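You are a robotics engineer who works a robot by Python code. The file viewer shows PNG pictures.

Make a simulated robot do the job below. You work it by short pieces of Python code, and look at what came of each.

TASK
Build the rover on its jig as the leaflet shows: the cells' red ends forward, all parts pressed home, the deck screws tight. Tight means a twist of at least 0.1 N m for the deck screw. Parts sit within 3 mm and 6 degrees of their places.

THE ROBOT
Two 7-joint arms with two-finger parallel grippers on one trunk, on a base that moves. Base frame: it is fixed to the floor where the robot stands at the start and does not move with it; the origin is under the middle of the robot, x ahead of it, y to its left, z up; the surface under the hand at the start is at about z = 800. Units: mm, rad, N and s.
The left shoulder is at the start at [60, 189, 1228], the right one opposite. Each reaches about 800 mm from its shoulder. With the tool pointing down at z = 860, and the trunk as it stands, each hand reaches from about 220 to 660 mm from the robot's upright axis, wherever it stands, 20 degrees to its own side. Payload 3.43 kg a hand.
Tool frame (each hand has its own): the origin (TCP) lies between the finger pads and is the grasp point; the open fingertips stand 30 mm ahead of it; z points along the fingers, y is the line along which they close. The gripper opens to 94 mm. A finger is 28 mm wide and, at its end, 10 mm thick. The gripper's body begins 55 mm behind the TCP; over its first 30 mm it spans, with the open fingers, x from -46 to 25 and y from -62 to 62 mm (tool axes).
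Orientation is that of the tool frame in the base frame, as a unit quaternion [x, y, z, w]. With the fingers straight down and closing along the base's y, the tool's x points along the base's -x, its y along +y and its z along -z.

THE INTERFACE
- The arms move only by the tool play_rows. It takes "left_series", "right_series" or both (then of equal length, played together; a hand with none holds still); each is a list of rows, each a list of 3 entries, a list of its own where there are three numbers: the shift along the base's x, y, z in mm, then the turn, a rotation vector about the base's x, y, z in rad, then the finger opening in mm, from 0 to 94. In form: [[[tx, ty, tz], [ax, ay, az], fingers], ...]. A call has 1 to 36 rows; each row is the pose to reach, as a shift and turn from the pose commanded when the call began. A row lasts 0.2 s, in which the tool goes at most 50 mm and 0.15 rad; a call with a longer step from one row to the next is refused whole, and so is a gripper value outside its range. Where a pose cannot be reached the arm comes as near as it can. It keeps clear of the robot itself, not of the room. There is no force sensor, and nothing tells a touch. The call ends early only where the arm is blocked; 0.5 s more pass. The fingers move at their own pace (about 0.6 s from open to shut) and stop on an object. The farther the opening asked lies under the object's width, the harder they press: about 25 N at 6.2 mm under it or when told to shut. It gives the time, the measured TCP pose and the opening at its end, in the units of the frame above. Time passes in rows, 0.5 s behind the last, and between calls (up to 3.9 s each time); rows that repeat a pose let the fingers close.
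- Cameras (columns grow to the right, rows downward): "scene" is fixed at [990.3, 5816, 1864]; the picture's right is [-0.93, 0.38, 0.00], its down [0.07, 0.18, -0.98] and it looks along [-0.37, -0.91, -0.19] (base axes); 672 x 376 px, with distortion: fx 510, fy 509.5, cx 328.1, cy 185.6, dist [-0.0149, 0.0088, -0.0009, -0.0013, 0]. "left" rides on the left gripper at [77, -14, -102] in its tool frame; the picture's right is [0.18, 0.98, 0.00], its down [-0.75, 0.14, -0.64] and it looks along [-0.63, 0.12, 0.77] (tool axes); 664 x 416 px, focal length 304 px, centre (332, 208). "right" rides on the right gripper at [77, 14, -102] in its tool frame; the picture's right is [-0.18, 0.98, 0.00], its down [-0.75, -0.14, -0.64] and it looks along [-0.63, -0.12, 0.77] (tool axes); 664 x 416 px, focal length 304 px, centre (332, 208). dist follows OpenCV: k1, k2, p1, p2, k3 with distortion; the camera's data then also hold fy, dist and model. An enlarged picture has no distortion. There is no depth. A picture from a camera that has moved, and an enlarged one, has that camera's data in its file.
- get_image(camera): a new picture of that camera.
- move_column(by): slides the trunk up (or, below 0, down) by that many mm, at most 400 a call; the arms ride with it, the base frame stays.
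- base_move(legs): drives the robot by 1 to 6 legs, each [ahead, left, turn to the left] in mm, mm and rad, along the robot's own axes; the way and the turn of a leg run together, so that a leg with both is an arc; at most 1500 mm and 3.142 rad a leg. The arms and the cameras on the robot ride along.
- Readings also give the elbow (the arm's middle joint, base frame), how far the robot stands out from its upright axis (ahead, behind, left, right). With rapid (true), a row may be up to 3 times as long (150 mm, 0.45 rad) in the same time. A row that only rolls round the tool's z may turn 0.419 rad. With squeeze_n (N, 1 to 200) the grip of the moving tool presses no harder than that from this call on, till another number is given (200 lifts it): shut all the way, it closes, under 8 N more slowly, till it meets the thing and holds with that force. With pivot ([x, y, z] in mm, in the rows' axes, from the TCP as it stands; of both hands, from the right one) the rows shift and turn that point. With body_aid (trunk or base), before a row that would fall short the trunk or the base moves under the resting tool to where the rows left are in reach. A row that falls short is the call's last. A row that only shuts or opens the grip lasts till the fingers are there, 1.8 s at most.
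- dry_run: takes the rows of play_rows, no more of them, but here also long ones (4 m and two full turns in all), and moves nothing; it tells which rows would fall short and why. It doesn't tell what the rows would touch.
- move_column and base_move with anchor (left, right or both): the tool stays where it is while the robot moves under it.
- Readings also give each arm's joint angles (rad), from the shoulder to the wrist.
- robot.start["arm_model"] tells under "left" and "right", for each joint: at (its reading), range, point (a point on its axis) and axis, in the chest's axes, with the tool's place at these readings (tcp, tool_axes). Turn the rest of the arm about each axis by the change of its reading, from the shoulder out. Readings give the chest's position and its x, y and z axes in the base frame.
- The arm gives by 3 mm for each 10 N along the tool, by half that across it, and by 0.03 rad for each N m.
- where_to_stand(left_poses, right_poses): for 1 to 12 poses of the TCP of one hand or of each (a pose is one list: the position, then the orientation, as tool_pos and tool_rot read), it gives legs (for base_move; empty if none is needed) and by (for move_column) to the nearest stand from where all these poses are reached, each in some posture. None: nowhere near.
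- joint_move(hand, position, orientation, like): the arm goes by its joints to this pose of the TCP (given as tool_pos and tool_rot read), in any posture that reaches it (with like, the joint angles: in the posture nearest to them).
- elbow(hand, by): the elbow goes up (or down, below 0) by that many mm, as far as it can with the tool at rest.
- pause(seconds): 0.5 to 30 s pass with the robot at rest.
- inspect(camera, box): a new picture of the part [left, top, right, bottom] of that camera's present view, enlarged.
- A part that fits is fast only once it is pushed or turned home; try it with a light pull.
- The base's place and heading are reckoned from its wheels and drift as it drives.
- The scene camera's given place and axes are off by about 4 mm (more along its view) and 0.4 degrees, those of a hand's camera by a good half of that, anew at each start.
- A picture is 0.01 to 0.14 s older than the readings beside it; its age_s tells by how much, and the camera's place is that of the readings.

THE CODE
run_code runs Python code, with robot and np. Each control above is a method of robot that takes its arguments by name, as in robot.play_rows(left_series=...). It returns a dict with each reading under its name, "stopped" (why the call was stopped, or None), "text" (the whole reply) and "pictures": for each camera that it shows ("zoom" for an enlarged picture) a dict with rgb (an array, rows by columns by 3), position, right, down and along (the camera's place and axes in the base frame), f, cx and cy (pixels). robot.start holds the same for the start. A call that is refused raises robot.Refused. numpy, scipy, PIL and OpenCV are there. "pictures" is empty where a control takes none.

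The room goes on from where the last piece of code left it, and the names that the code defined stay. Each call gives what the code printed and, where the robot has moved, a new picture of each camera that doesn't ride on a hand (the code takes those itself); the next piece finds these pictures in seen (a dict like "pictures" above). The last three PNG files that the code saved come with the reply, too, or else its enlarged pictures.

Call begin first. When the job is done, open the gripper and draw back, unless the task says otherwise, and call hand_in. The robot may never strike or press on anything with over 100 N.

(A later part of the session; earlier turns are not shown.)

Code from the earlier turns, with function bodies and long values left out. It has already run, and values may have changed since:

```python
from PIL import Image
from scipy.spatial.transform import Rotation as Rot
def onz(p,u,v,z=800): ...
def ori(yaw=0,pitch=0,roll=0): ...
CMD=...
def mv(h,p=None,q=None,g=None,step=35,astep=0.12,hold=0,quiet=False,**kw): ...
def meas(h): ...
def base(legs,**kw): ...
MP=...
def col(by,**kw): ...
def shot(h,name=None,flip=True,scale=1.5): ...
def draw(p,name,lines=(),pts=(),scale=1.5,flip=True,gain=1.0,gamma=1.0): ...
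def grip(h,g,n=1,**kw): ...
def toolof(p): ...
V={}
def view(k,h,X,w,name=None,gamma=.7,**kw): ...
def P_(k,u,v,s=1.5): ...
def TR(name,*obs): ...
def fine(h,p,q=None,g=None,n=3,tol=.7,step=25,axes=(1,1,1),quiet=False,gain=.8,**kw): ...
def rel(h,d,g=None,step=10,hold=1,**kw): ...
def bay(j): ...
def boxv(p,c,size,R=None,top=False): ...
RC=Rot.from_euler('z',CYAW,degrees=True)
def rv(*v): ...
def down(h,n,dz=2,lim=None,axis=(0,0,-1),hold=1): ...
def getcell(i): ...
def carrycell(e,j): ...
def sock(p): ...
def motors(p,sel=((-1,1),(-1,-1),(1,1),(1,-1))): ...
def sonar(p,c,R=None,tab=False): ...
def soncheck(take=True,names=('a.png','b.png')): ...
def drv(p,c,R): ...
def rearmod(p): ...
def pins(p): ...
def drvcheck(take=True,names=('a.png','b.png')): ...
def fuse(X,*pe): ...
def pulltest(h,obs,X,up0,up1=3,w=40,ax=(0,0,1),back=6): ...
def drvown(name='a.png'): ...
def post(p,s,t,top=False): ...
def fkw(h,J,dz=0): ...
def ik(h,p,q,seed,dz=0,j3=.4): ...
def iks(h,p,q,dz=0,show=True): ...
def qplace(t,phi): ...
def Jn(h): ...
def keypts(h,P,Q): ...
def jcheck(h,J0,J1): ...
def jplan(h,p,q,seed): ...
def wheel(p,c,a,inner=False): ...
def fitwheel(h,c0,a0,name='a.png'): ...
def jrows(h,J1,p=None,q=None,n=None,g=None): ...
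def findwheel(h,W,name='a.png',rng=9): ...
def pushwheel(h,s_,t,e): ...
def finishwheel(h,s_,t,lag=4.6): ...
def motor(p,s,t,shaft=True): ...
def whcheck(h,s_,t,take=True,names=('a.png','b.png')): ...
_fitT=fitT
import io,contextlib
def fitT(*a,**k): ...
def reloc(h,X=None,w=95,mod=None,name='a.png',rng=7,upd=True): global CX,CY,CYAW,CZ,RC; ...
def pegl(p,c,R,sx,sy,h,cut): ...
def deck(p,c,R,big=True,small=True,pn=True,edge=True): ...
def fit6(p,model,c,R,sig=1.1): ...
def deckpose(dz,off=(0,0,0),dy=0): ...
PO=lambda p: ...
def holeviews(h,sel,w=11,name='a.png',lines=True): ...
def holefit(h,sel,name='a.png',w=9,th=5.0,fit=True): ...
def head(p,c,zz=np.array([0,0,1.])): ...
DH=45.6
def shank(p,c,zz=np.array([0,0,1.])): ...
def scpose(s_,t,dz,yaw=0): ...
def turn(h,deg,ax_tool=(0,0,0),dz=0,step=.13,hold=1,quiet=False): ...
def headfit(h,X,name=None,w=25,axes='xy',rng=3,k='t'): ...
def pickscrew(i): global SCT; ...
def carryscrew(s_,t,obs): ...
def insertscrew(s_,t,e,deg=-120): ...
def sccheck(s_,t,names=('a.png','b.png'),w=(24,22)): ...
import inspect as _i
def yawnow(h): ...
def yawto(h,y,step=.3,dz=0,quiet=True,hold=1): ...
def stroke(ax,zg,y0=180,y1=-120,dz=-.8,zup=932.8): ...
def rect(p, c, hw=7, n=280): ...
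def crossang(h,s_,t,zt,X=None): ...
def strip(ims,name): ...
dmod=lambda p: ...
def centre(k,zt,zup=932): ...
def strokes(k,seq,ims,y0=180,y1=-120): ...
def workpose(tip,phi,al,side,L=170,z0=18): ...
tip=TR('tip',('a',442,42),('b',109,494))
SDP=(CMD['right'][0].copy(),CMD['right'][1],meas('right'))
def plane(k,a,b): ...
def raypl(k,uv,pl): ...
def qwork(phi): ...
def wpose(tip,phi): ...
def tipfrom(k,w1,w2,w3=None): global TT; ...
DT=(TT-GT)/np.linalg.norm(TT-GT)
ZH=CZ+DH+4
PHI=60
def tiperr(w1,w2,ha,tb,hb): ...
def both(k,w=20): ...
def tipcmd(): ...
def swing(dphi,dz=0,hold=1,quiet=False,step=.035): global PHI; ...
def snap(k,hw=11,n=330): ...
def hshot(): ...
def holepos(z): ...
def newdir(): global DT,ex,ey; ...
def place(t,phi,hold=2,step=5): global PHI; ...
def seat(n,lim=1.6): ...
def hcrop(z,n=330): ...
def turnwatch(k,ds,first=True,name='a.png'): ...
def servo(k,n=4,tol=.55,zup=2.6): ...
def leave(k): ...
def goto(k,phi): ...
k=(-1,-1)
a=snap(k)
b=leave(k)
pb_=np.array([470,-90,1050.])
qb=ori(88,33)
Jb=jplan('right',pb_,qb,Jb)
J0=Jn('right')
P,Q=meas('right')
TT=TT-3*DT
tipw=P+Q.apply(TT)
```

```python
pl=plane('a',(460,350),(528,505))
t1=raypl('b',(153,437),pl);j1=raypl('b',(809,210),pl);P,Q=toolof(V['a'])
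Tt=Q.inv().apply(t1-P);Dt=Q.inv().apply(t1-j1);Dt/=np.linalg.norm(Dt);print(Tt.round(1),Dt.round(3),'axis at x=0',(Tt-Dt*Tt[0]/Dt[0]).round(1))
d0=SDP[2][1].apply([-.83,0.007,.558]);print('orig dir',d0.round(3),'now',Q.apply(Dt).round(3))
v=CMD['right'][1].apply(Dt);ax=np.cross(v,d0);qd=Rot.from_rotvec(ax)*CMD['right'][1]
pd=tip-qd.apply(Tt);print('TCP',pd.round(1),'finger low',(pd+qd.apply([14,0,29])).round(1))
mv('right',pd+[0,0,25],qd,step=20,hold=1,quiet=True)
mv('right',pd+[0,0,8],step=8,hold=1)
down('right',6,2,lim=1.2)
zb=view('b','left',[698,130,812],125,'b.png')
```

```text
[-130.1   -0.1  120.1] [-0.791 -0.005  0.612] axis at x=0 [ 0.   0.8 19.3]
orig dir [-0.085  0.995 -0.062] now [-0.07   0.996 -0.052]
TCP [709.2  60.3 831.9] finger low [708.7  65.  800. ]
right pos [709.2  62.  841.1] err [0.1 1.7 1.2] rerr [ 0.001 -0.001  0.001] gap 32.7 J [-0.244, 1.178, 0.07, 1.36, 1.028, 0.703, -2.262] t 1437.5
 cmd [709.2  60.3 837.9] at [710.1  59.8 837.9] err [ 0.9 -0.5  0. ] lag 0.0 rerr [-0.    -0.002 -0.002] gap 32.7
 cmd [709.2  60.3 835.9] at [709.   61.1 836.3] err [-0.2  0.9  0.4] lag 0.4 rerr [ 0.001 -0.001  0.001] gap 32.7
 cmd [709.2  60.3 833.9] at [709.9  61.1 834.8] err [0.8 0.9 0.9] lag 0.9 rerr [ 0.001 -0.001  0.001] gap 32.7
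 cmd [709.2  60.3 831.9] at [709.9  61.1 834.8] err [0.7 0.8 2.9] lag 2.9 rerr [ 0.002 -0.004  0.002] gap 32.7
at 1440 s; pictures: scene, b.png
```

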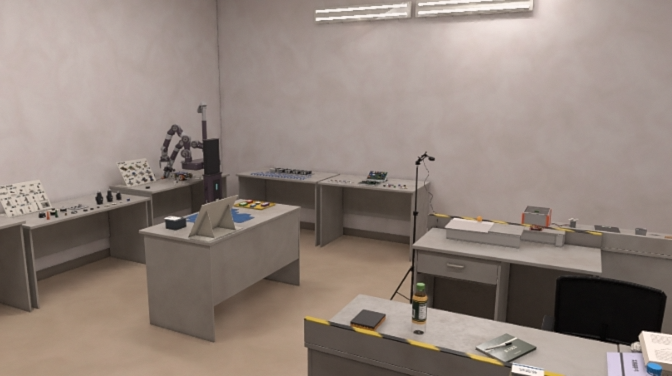

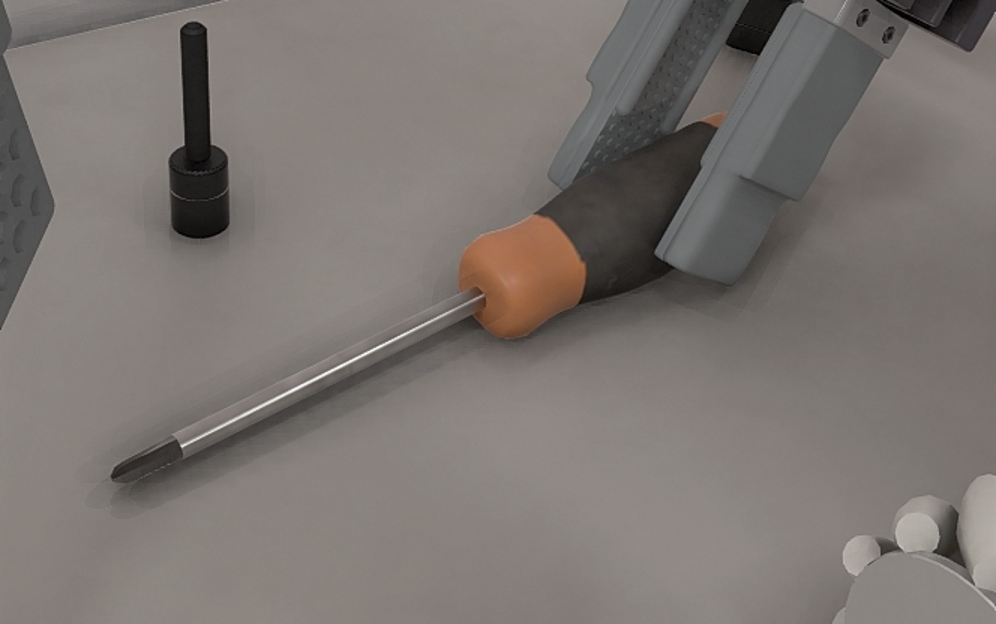

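```python
rel('right',[.4,.5,2.6],hold=1,quiet=True)
grip('right',35.5,4,quiet=True);grip('right',39,3,quiet=True);grip('right',50,2,quiet=True)
rel('right',[0,-5,45],step=12,hold=0,quiet=True)
mv('right',[700,10,930],ori(60,20),g=94,quiet=True)
mv('right',[720,-55,915],ori(0,15),hold=2)
zb=view('b','left',[698,130,812],125,'b.png')
za=view('a','right',[795,-55,812],45,'a.png')
```

```text
right pos [721.4 -54.3 915.3] err [1.4 0.7 0.3] rerr [0.001 0.    0.002] gap 93.8 J [-0.274, 0.869, -0.044, 1.801, -0.281, 0.272, 0.557] t 1447.8
at 1448 s; pictures: scene, b.png, a.png
```

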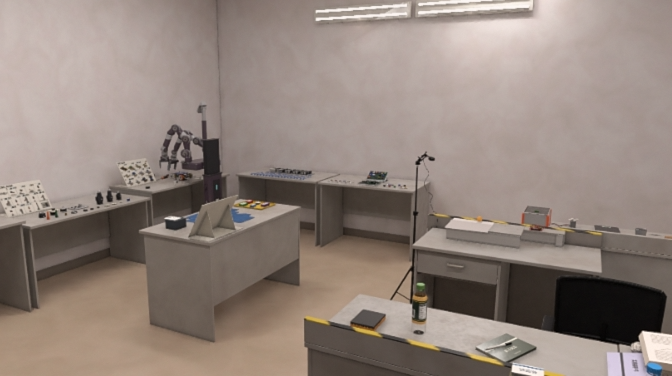

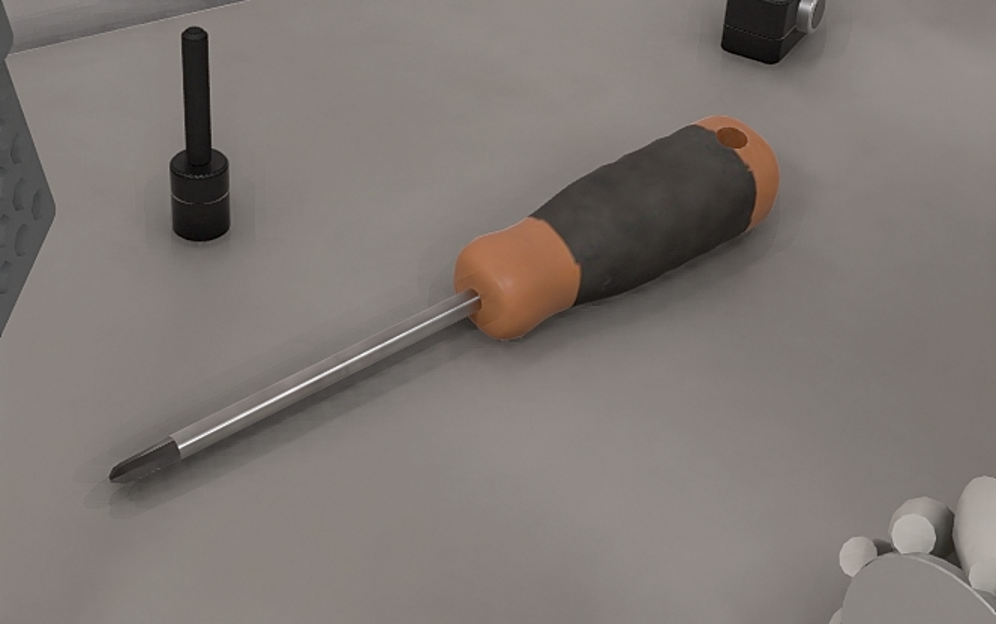

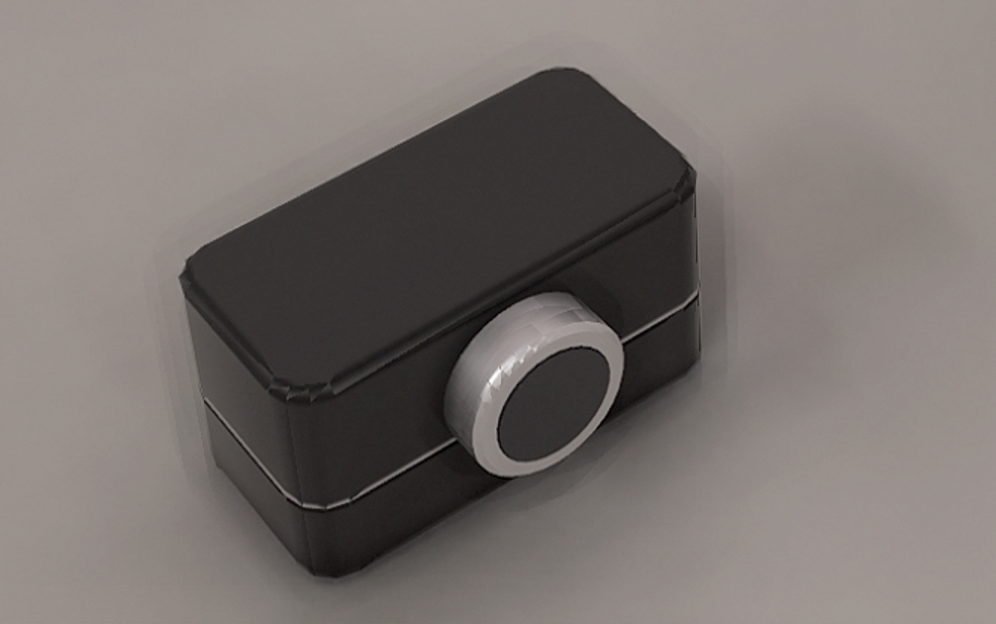

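```python
mv('right',[660,-70,1000],ori(0,0))
base([[-192,0,0]])
mv('left',[300,343,950],ori(0,0),hold=2)
pb=shot('left','a.png')
zb=view('b','left',[295,343,835],50,'b.png')
mv('right',[450,62,975],ori(0,0),g=94,hold=2)
reloc('right',rv(-8,0,DH),105,dmod,name='c.png',rng=12)
```

```text
right pos [ 660.4  -69.6 1002. ] err [0.4 0.4 2. ] rerr [-0.002 -0.005 -0.   ] gap 93.8 J [-0.246, 0.67, -0.113, 1.871, -0.003, 0.707, 0.271] t 1449.1
None [] W pos [3.575 1.777 0.   ] head 1.001798783654755 [517.0, 247.0, 358.0, 268.0]
left pos [297.  340.9 948.9] err [-3.  -2.1 -1.1] rerr [ 0.006  0.001 -0.003] gap 94.0 J [0.538, 0.393, 0.182, 2.314, -0.016, 0.248, -0.545] t 1453.6
right pos [446.7  61.  975.4] err [-3.3 -1.   0.4] rerr [ 0.002 -0.004  0.003] gap 93.8 J [-0.555, 0.796, -0.099, 1.707, -0.002, 0.735, 0.571] t 1455.1
fit [3.15 8.25 0.  ] yaw 0.0 score 0.5
fit [-0.12 -0.75  0.  ] yaw -1.36 score 0.63
457.4830666415428 72.8709722389912 -2.0
at 1455 s; pictures: scene, a.png, b.png, c.png
```

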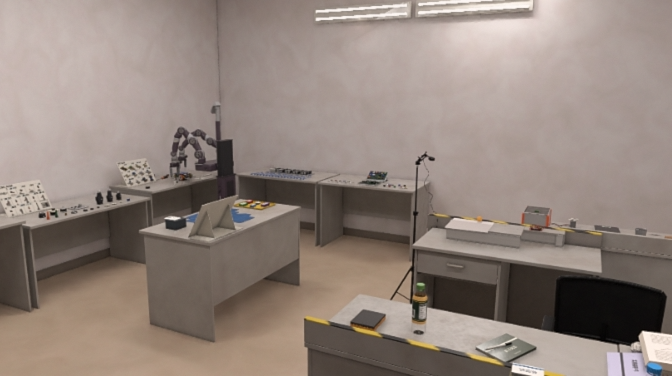

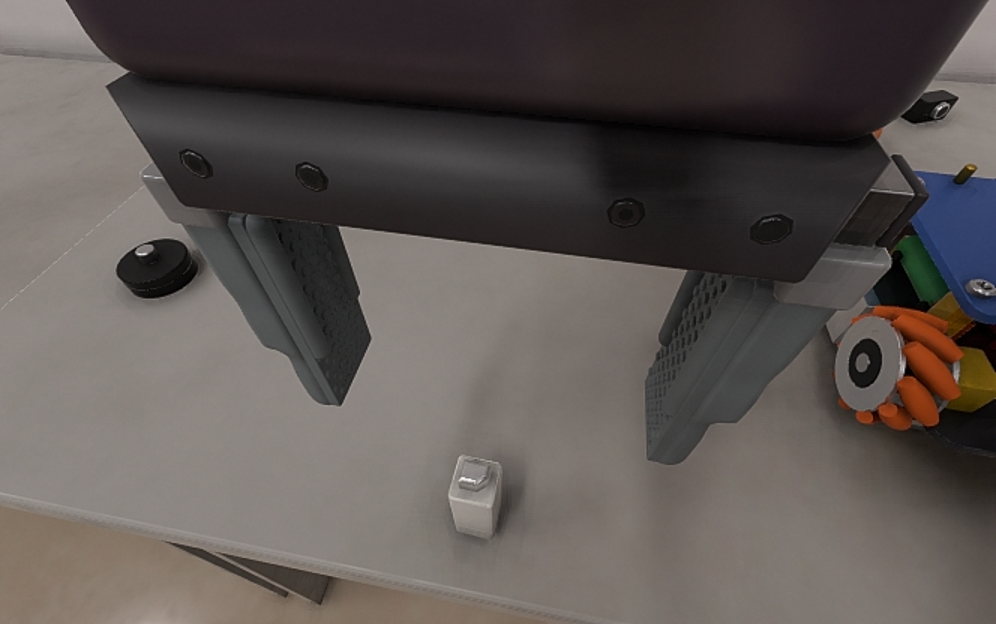

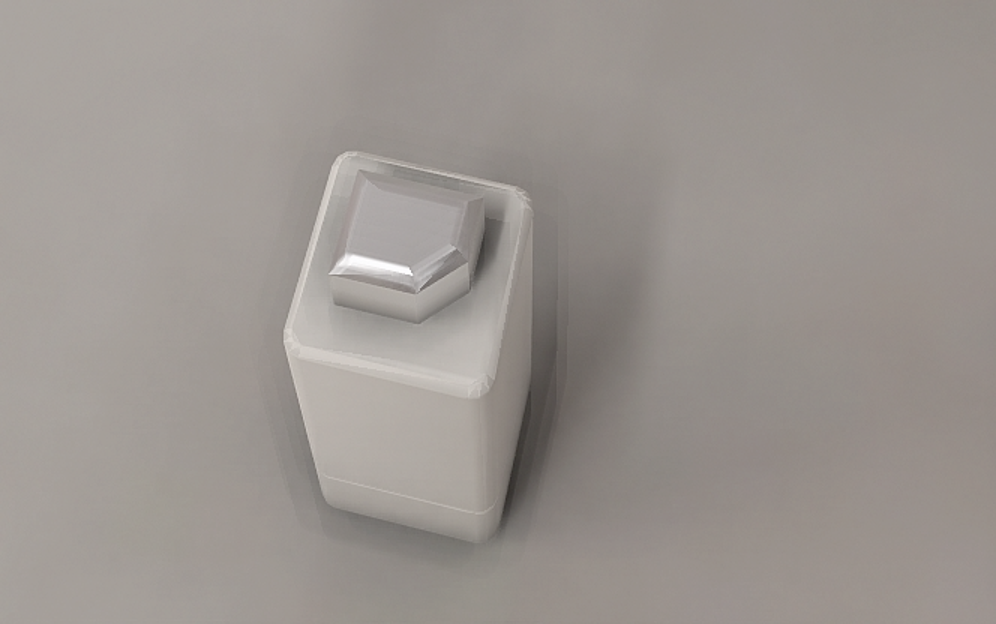

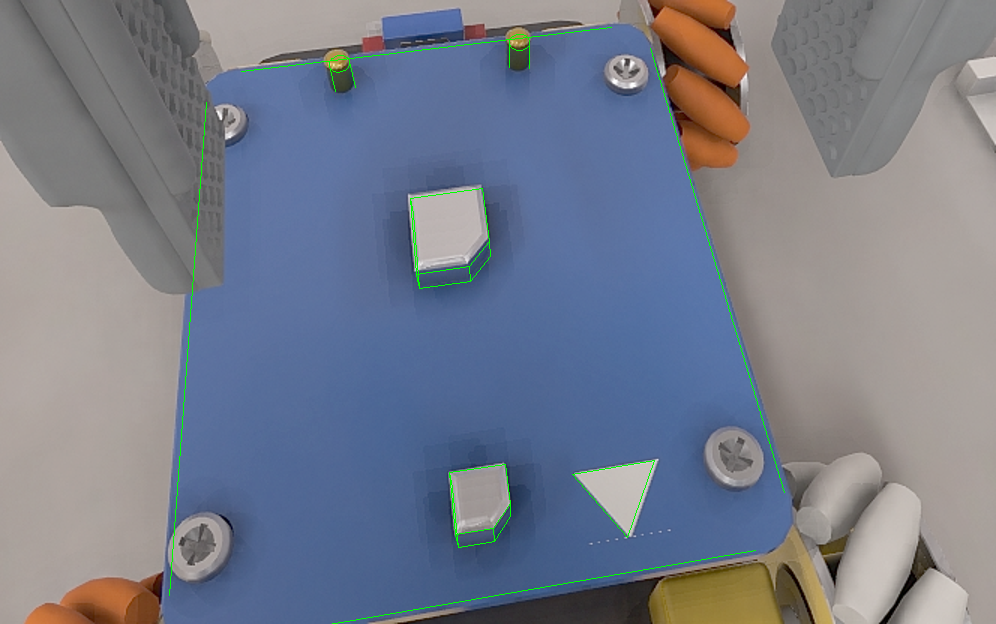

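```python
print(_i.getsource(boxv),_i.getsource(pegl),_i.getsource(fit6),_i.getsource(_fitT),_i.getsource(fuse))
mv('left',[300,343,915],ori(-50,20),hold=2)
za=view('a','left',[297,345,828],55,'a.png')
```

```text
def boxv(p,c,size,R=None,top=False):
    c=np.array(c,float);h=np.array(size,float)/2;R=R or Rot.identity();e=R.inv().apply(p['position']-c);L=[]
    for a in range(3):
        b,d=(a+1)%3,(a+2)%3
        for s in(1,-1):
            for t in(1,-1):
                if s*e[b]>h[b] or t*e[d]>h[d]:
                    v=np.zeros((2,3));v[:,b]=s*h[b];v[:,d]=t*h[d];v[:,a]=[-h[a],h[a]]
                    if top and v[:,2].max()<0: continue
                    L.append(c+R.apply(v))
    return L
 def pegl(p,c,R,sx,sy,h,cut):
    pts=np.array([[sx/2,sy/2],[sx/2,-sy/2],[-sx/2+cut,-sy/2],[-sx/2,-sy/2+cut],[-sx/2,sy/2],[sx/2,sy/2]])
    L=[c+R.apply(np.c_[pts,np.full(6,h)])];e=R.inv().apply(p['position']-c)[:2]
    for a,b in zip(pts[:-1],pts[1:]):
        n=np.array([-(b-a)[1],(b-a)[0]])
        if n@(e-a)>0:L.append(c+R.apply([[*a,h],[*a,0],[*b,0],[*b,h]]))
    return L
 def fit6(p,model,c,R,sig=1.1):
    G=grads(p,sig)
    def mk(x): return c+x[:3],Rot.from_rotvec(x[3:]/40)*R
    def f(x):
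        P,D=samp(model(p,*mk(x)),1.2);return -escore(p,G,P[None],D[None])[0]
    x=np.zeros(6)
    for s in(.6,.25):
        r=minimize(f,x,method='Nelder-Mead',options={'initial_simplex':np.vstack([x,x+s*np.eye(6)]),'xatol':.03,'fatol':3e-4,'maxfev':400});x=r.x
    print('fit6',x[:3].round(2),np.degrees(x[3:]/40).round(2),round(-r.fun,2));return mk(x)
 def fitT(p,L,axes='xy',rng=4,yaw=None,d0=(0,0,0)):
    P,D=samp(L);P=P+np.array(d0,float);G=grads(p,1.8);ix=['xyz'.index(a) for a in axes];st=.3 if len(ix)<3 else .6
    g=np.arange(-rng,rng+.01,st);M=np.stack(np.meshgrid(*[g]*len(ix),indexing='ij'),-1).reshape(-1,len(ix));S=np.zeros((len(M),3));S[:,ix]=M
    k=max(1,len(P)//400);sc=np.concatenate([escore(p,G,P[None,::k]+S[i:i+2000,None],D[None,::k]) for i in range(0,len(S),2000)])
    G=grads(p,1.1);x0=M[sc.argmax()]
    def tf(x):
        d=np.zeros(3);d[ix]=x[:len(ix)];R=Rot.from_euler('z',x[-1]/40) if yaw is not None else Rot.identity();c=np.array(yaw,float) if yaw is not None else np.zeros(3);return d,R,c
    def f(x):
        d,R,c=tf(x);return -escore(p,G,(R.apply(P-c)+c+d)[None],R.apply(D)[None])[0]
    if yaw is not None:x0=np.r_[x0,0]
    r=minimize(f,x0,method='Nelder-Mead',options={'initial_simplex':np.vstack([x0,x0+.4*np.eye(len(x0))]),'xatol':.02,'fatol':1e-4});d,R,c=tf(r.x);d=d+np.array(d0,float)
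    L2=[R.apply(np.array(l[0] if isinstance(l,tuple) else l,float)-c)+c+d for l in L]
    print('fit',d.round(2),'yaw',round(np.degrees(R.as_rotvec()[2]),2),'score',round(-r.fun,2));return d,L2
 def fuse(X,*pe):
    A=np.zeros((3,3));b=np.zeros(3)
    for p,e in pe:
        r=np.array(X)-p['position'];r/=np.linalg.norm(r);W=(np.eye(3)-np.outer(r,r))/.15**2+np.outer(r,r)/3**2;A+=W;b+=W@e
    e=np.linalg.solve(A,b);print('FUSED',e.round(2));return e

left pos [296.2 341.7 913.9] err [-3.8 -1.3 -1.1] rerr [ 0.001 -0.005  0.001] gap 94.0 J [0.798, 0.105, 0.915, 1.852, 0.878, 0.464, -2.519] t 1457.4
at 1457 s; pictures: scene, a.png
```

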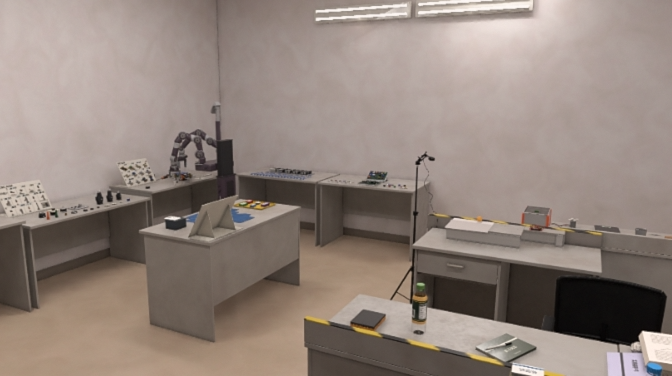

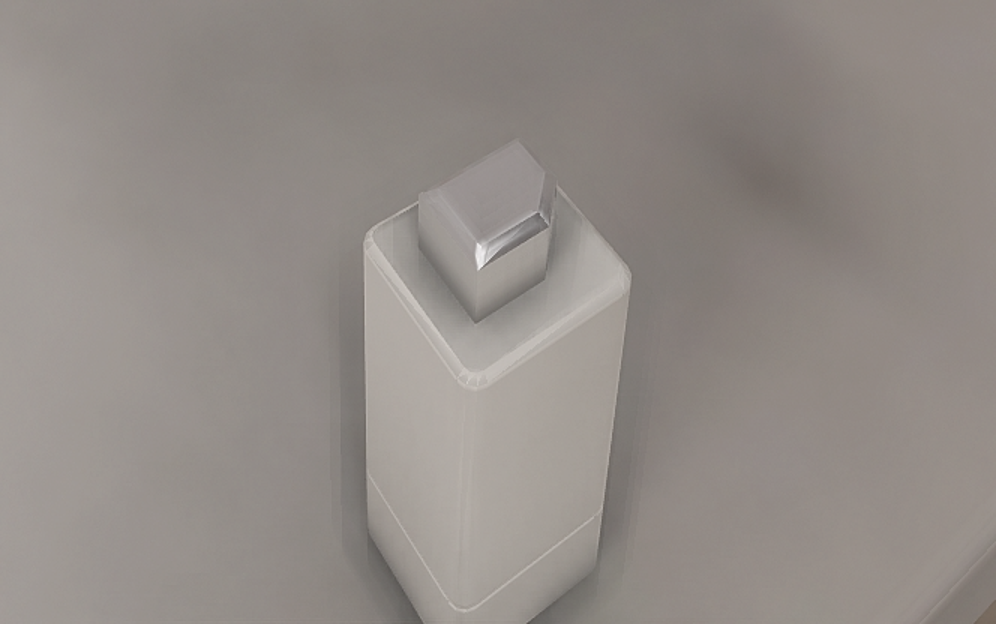

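```python
A=TR('peg FL top',('b',328,274),('a',479,270));B=TR('peg FL bot',('b',333,305),('a',476,323))
C=TR('peg cut top',('b',415,294),('a',550,226));D=TR('peg BL top',('b',360,171),('a',419,195))
zt=B[2]
cs=[onz(*P_('b',u,v),zt-.8) for u,v in((341,149),(535,190),(490,402),(280,346))];print([c.round(1) for c in cs]);cm=np.mean(cs,0);print(cm)
print([onz(*P_('b',u,v),800).round(1) for u,v in((326,505),(492,548))])
def mast(p,c,R,H=None,W=None):
    H=H or MH;W=W or MW
    return boxv(p,c+R.apply([0,0,H/2]),[W,W,H],R)+pegl(p,c+R.apply([0,0,H]),R,10,10,MP,3.5)
MH=zt-800;MW=18;MP=A[2]-B[2];print(MH,MP)
yaw=np.degrees(np.arctan2(*(cs[0]+cs[1]-cs[2]-cs[3])[1::-1]));print(yaw)
RM=Rot.from_euler('z',yaw,degrees=True);cM=np.r_[cm[:2],800]
draw(V['b'],'b.png',mast(V['b'],cM,RM),gamma=.7);draw(V['a'],'a.png',mast(V['a'],cM,RM),gamma=.7)
```

```text
peg FL top [287.4 356.8 858.4] [0.61, 0.61]
peg FL bot [287.3 356.9 850.6] [0.57, 0.57]
peg cut top [287.  348.7 858.4] [0.6, 0.6]
peg BL top [297.7 356.2 857.7] [0.5, 0.5]
[array([303.1, 360. , 849.8]), array([302.4, 340.4, 849.8]), array([282.2, 341.1, 849.8]), array([283.6, 361.2, 849.8])]
[292.83  350.656 849.811]
[array([283. , 360.2, 800. ]), array([282. , 341.3, 800. ])]
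50.61122933856143 7.743628473798594
-2.679169676853782
at 1457 s; pictures: b.png, a.png
```

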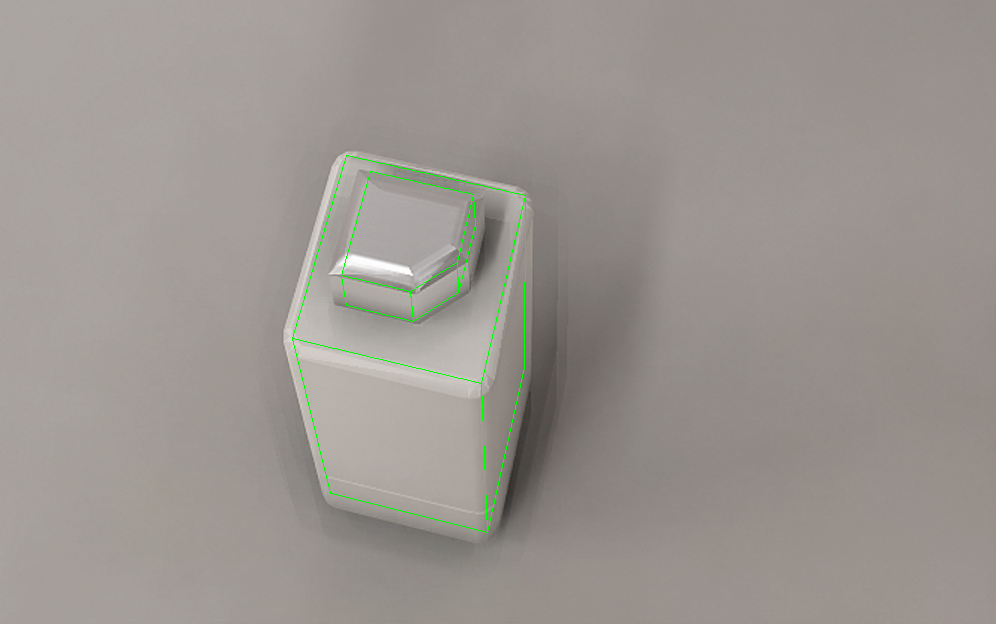

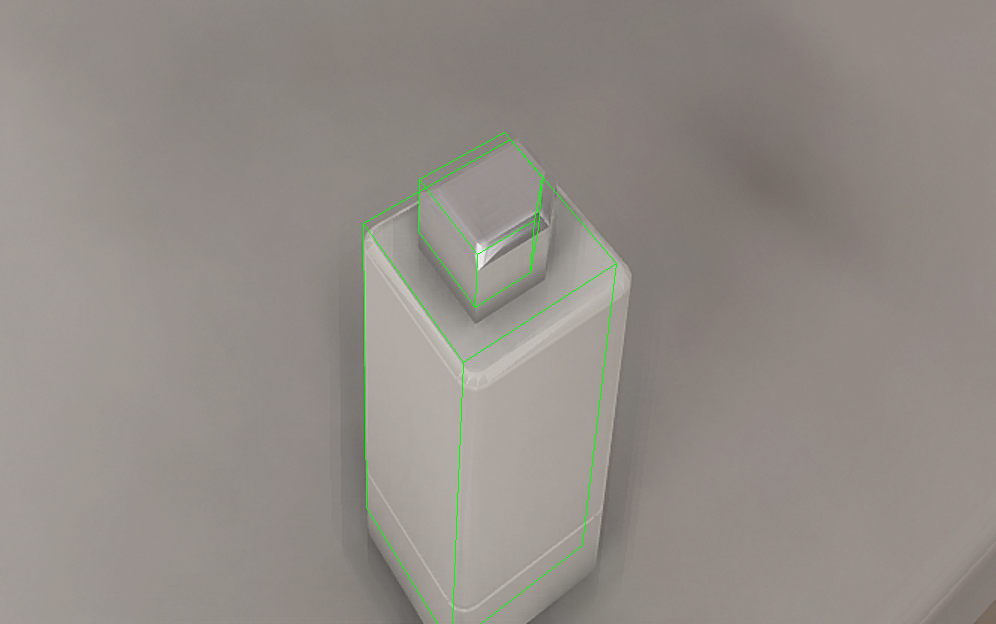

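```python
MH=50;MW=20;MP=8
def mast(p,c,R,peg=True):
    return boxv(p,c+R.apply([0,0,MH/2-.2]),[MW-.3,MW-.3,MH-.6],R)+(pegl(p,c+R.apply([0,0,MH]),R,10,12,MP,3.5) if peg else [])
qm=ori(-2.7,0)
fine('left',[292.6,350.7,895],qm,g=40)
z=view('b','left',[292.6,350.7,835],45);d,L=_fitT(z,mast(z,cM,RM),'xy',rng=4,yaw=cM);draw(z,'b.png',L,gamma=.7);cM=cM+d
mv('right',[440,-60,975],ori(45,15),quiet=True)
mv('right',[425,-95,930],ori(90,32),hold=1)
pa=shot('right','a.png')
```

```text
left at [291.9 350.3 895.1] e [-0.7 -0.4  0.1] re [ 0.003 -0.001 -0.002] off [ 3.2  0.6 -0.3] it 2 gap 39.8 J [0.572, 0.414, 0.482, 2.121, -0.014, 0.122, -0.625]
fit [-0.41  0.75  0.  ] yaw 1.05 score 0.58
right pos [421.2 -96.9 930.2] err [-3.8 -1.9  0.2] rerr [ 0.005 -0.001  0.008] gap 93.8 J [0.084, 0.565, 0.356, 1.885, 1.04, 0.667, -2.588] t 1465.2
at 1465 s; pictures: scene, b.png, a.png
```

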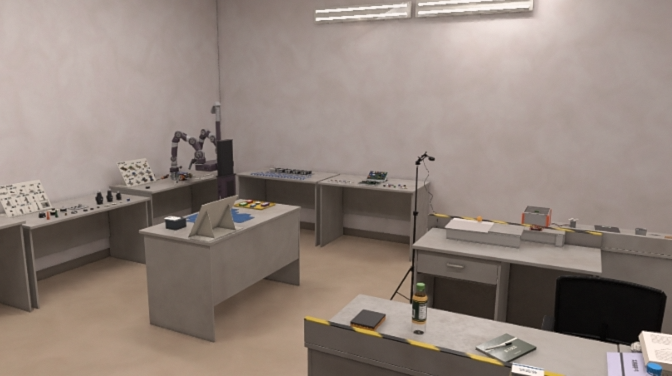

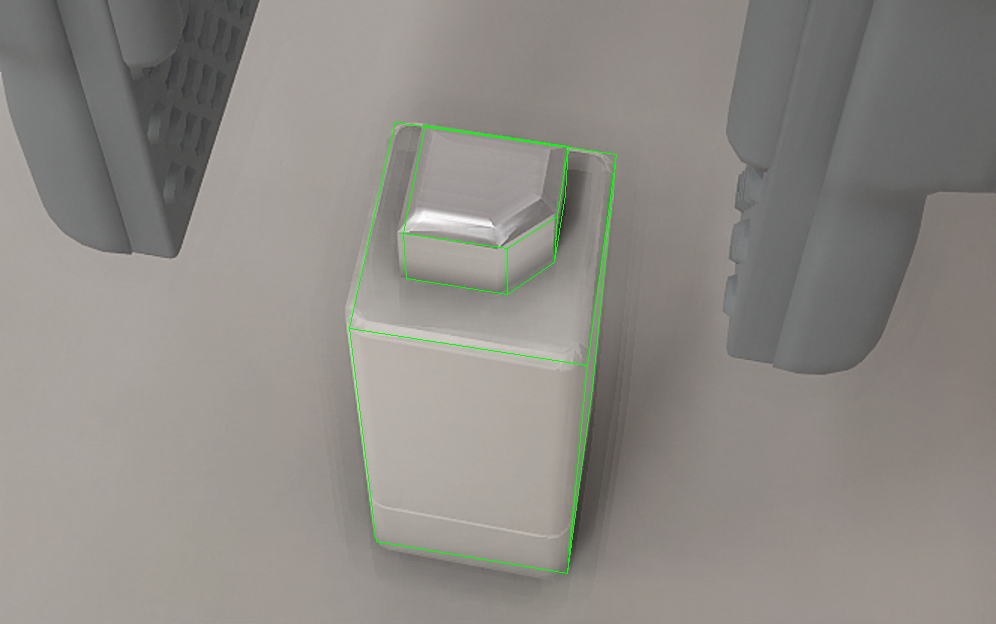

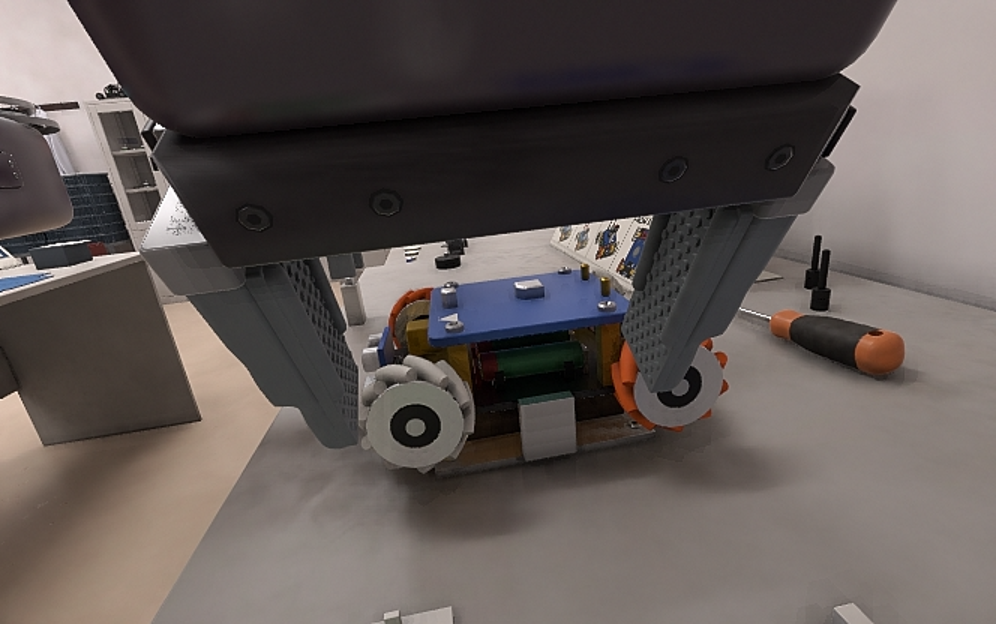

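```python
qm=ori(-1.8,0);off=CMD['left'][0]-[292.6,350.7,895]
mv('left',np.r_[cM[:2],870]+off,qm,g=36,step=12)
fine('left',np.r_[cM[:2],850],qm,step=10)
grip('left',23,2,quiet=True);grip('left',0,1,quiet=True);grip('left',0,2)
PG=meas('left')
rel('left',[0,0,20],step=7,hold=0,quiet=True);mv('left',[320,330,990],hold=2)
P,Q=meas('left');cT=PG[1].inv().apply(cM-PG[0]);print(cT)
z=view('a','left',P+Q.apply(cT*.4),45)
Rw=Q*PG[1].inv()*Rot.from_euler('z',-1.8,degrees=True)
c,R=fit6(z,mast,P+Q.apply(cT),Rw);draw(z,'a.png',mast(z,c,R),gamma=.7)
P,Q=toolof(z);cT=Q.inv().apply(c-P);RT=Q.inv()*R;print(cT.round(2),(ori(0,0)*RT).as_rotvec(degrees=True).round(1))
```

```text
left pos [292.4 351.6 869.9] err [-3.2 -0.4  0.2] rerr [ 0.002  0.001 -0.   ] gap 35.9 J [0.576, 0.489, 0.515, 2.07, -0.028, 0.066, -0.597] t 1466.2
left at [292.3 351.5 850.5] e [-0.1  0.1  0.5] re [0.002 0.001 0.002] off [ 2.6  1.  -0.7] it 1 gap 35.9 J [0.579, 0.529, 0.565, 2.021, -0.07, 0.024, -0.559]
left pos [291.9 351.1 849.8] err [-3.  -1.3  0.5] rerr [0.002 0.001 0.002] gap 21.8 J [0.579, 0.529, 0.569, 2.019, -0.072, 0.021, -0.557] t 1470.1
left pos [316.5 330.4 990.4] err [-3.5  0.4  0.4] rerr [0.002 0.001 0.002] gap 21.8 J [0.469, 0.206, 0.318, 2.176, -0.003, 0.44, -0.515] t 1472.6
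[-0.516  0.234 49.8  ]
fit6 [0.12 0.3  0.22] [ 0.25  0.89 -0.56] 0.35
[-1.13  0.32 49.26] [ 0.1  0.9 -0.7]
at 1473 s; pictures: scene, a.png
```

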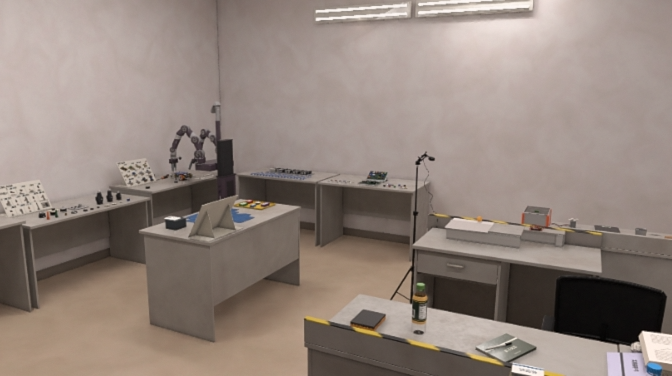

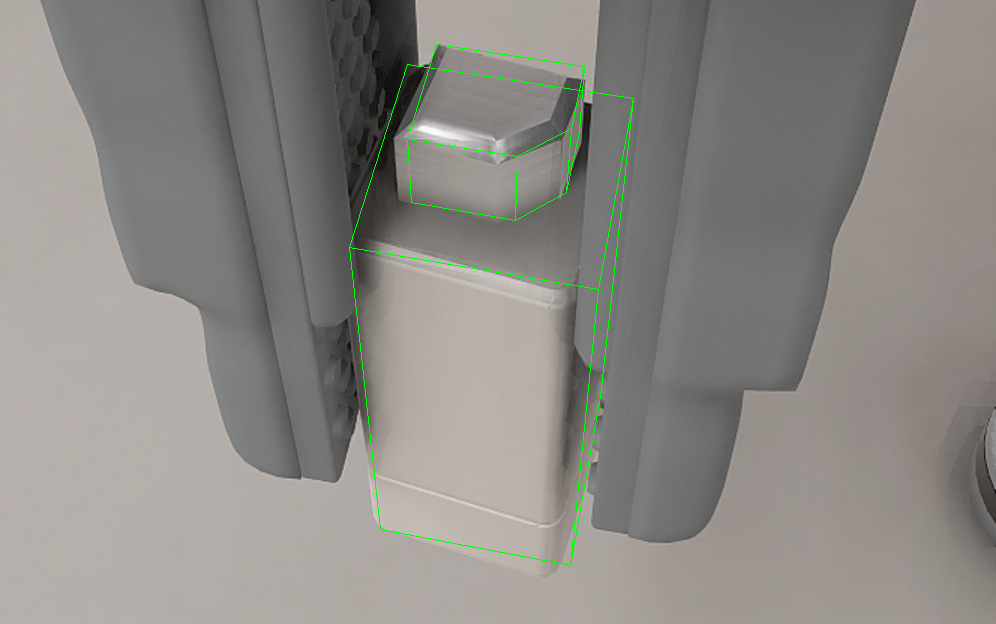

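```python
z=V['a'];P,Q=toolof(z);best=None
for y0 in(-3,-6,-9):
    c,R=fit6(z,mast,P+Q.apply([-.5,.2,49.8]),Rot.from_euler('z',y0,degrees=True)*Rw)
    print((ori(0,0)*Q.inv()*R).as_rotvec(degrees=True).round(1),Q.inv().apply(c-P).round(1))
draw(z,'a.png',mast(z,c,R),gamma=.7)
mv('left',[400,170,990],ori(0,0),quiet=True)
mv('left',[410,120,965],ori(0,0,-45),hold=2)
P,Q=meas('left');print(Q.apply([0,0,1]));X=P+Q.apply(cT)
mv('right',[420,-70,925],ori(90,45),hold=2)
zb=view('b','right',X,35,'b.png')
```

```text
fit6 [ 0.63 -0.13  0.34] [ 0.74  0.99 -0.62] 0.36
[ 0.5  1.1 -3.7] [-1.1  0.1 49.5]
fit6 [-0.08  0.16  0.19] [-0.17  1.32 -0.77] 0.47
[-0.5  1.3 -6.9] [-0.4  0.4 49.6]
fit6 [ 0.16  0.16 -0.12] [-0.29  0.26  1.02] 0.37
[-0.5  0.2 -8.1] [-0.7  0.4 49.9]
left pos [407.1 120.3 964.2] err [-2.9  0.3 -0.8] rerr [ 0.006 -0.003 -0.001] gap 21.5 J [0.183, 0.48, 0.499, 1.805, 1.068, 0.906, -1.124] t 1477.5
[ 0.001 -0.703 -0.711]
right pos [415.9 -73.4 927.2] err [-4.1 -3.4  2.2] rerr [0.003 0.    0.004] gap 93.8 J [0.113, 0.616, 0.461, 1.808, 1.236, 0.845, -2.803] t 1478.6
at 1479 s; pictures: scene, a.png, b.png
```

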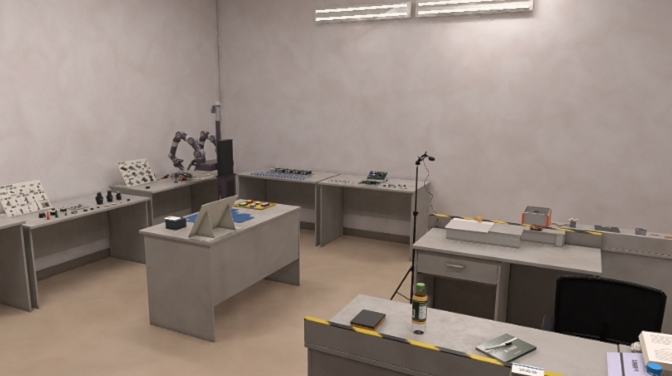

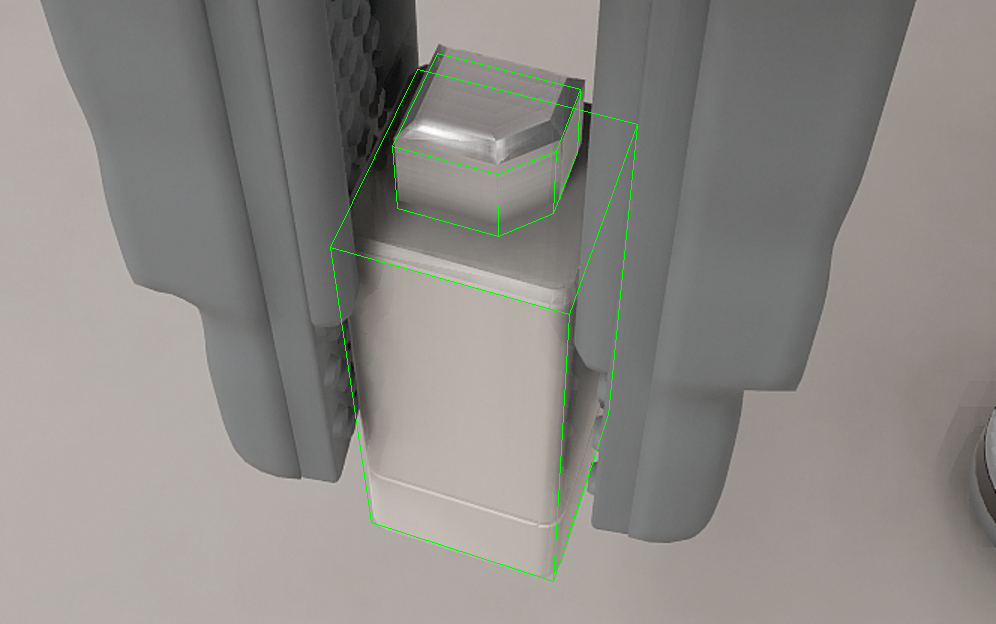

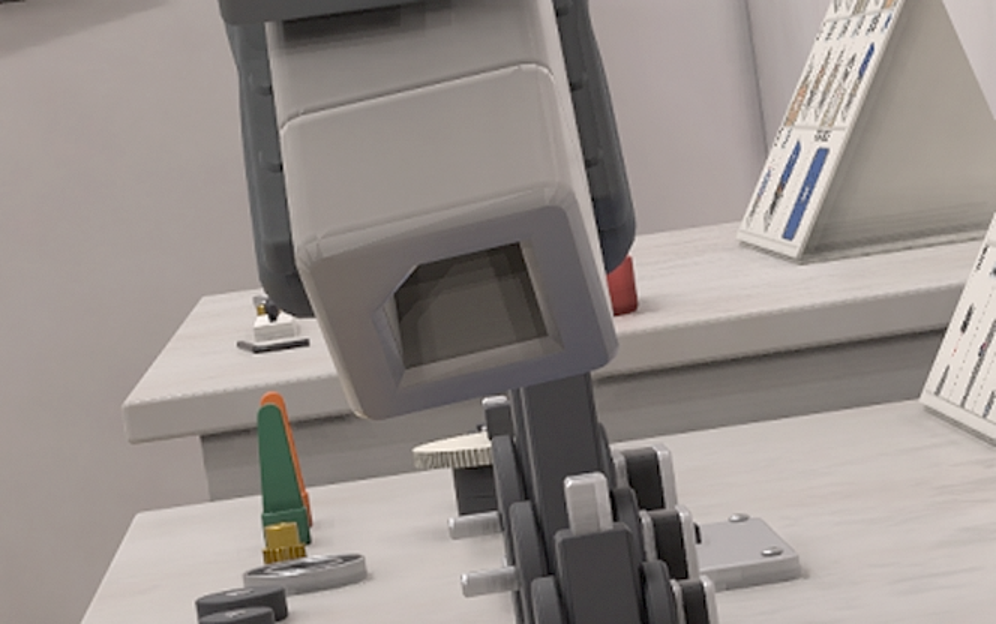

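```python
mv('right',[428,-95,928],ori(90,32),hold=0,quiet=True)
PK=rv(-48,0,DH)
mv('left',[410,100,985],ori(3,0),quiet=True)
fine('left',PK+[0,0,49.6+17],ori(3,0))
def inhand(h,model,cT,RT,X,w,name,ys=(0,)):
    z=view('h',h,X,w);P,Q=toolof(z);best=None
    for y0 in ys:
        with contextlib.redirect_stdout(io.StringIO()) as s: c,R=fit6(z,model,P+Q.apply(cT),Rot.from_euler('z',y0,degrees=True)*Q*RT)
        sc=float(s.getvalue().split()[-1])
        if best is None or sc>best[0]:best=(sc,c,R)
    sc,c,R=best;print('inhand',sc,Q.inv().apply(c-P).round(1),'world rot',R.as_rotvec(degrees=True).round(1))
    if name:draw(z,name,model(z,c,R),gamma=.7)
    return z,Q.inv().apply(c-P),Q.inv()*R
RT=ori(0,0).inv()*Rot.from_euler('z',-5,degrees=True)
z,cT,RT=inhand('left',mast,np.array([-.4,.4,49.6]),RT,PK+[0,0,35],50,'a.png',ys=(-2,0,2,4))
zb=view('b','right',PK+[0,0,14],30,'b.png')
```

```text
left at [411.3  74.7 953.9] e [1.8 0.2 0.1] re [0.004 0.002 0.004] off [4.4 1.8 0. ] it 2 gap 21.7 J [-0.347, 0.499, 0.26, 1.892, -0.009, 0.49, 0.389]
inhand 0.52 [-0.1  0.3 49.5] world rot [-0.2  1.3 -3.5]
at 1484 s; pictures: scene, a.png, b.png
```

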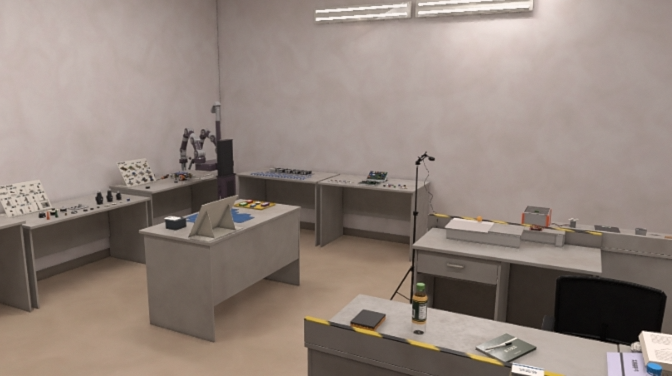

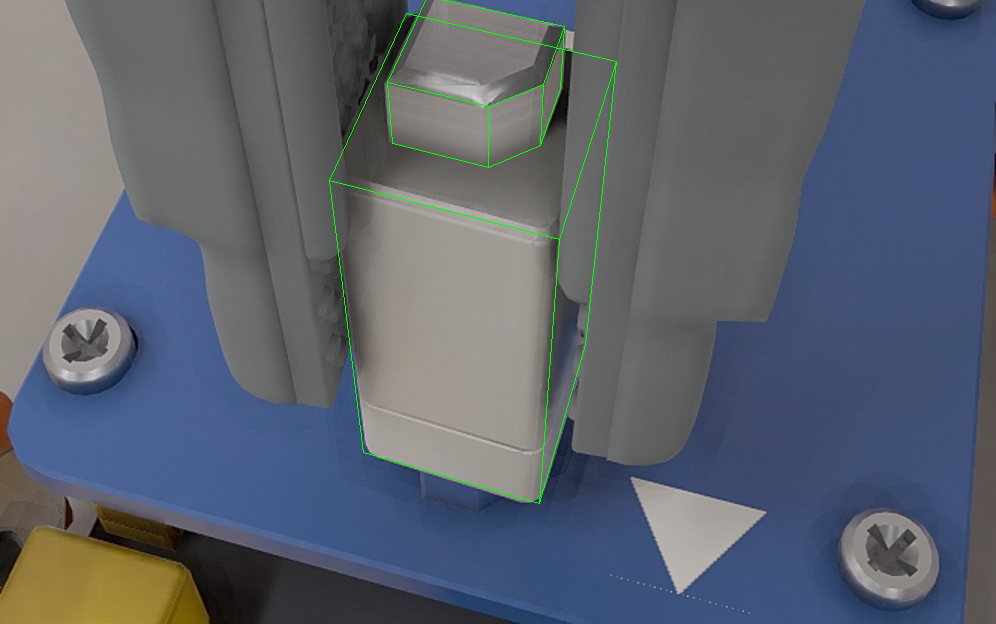

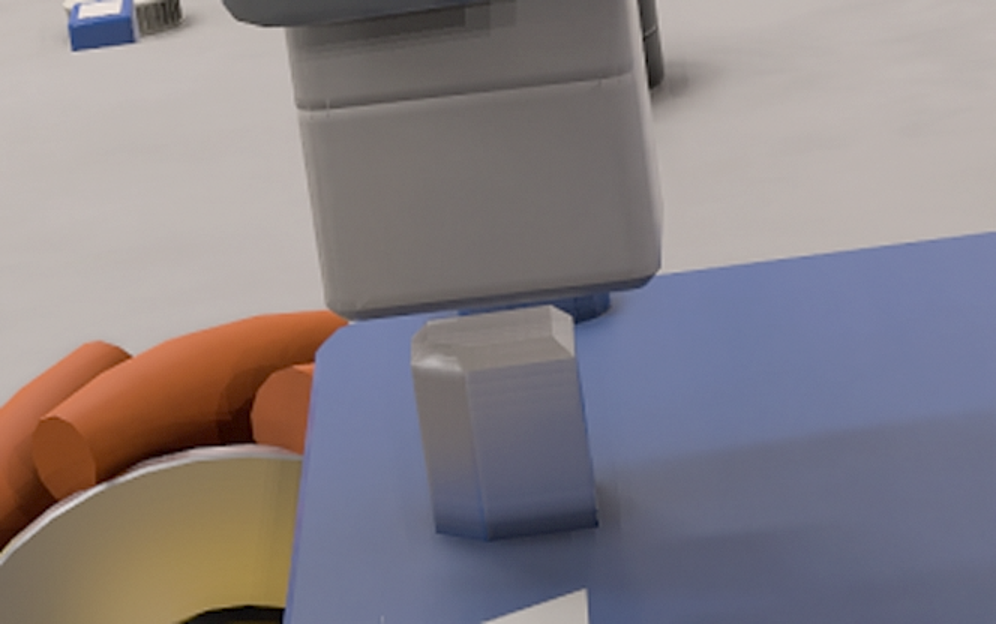

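```python
def align(h,obs,X,cT,RT,tm_own,tm_obs,pm_obs,w=(50,30),oax='xz',names=('a.png','b.png'),dzv=(20,12),pm_own=None,rng=4):
    za=view('a',h,X+[0,0,dzv[0]],w[0]);zb=view('b',obs,X+[0,0,dzv[1]],w[1])
    d,L1=fitT(za,tm_own(za),'xy',rng=rng);P,Q=toolof(za);c=P+Q.apply(cT);R=Q*RT;ea=c-X-d
    if names:draw(za,names[0],L1+[(l,'cyan') for l in (pm_own or pm_obs)(za,c,R)],gamma=.65)
    d,L1=fitT(zb,tm_obs(zb),oax,rng=rng+1);e,L2=fitT(zb,pm_obs(zb,X+d+ea,R),oax,rng=3)
    if names:draw(zb,names[1],L1+[(l,'cyan') for l in L2],gamma=.65)
    print('own',ea.round(1),'obs',(ea+e).round(1),'rot',(R*RC.inv()).as_rotvec(degrees=True).round(1))
    return fuse(X,(za,ea),(zb,ea+e))
tri_=lambda:[np.array([rv(-56,-25.6,DH),rv(-44,-17.6,DH),rv(-44,-33.6,DH),rv(-56,-25.6,DH)])]
tm_own=lambda p:tri_()+[np.array([rv(-53,5,DH+3),rv(-53,5,DH),rv(-53,-1.5,DH),rv(-49.5,-5,DH)]),np.array([rv(-61.5,-45,DH),rv(-61.5,45,DH)])]
tm_obs=lambda p:pegl(p,PK,RC,10,10,10.2,3.5)
pm=lambda p,c,R:[l for l in boxv(p,c+R.apply([0,0,8]),[19.7,19.7,16],R) if l[:,2].min()<c[2]+8]
mv('left',CMD['left'][0]+[-.5,0,-2.5],Rot.from_euler('z',1.3,degrees=True)*CMD['left'][1],hold=2,quiet=True)
e=align('left','right',PK,cT,RT,tm_own,tm_obs,pm)
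```

```text
own [ 1.3  0.3 15.2] obs [ 0.6  0.3 14.5] rot [-0.2  1.5 -0.4]
FUSED [ 1.03  0.29 14.73]
at 1485 s; pictures: scene, a.png, b.png
```

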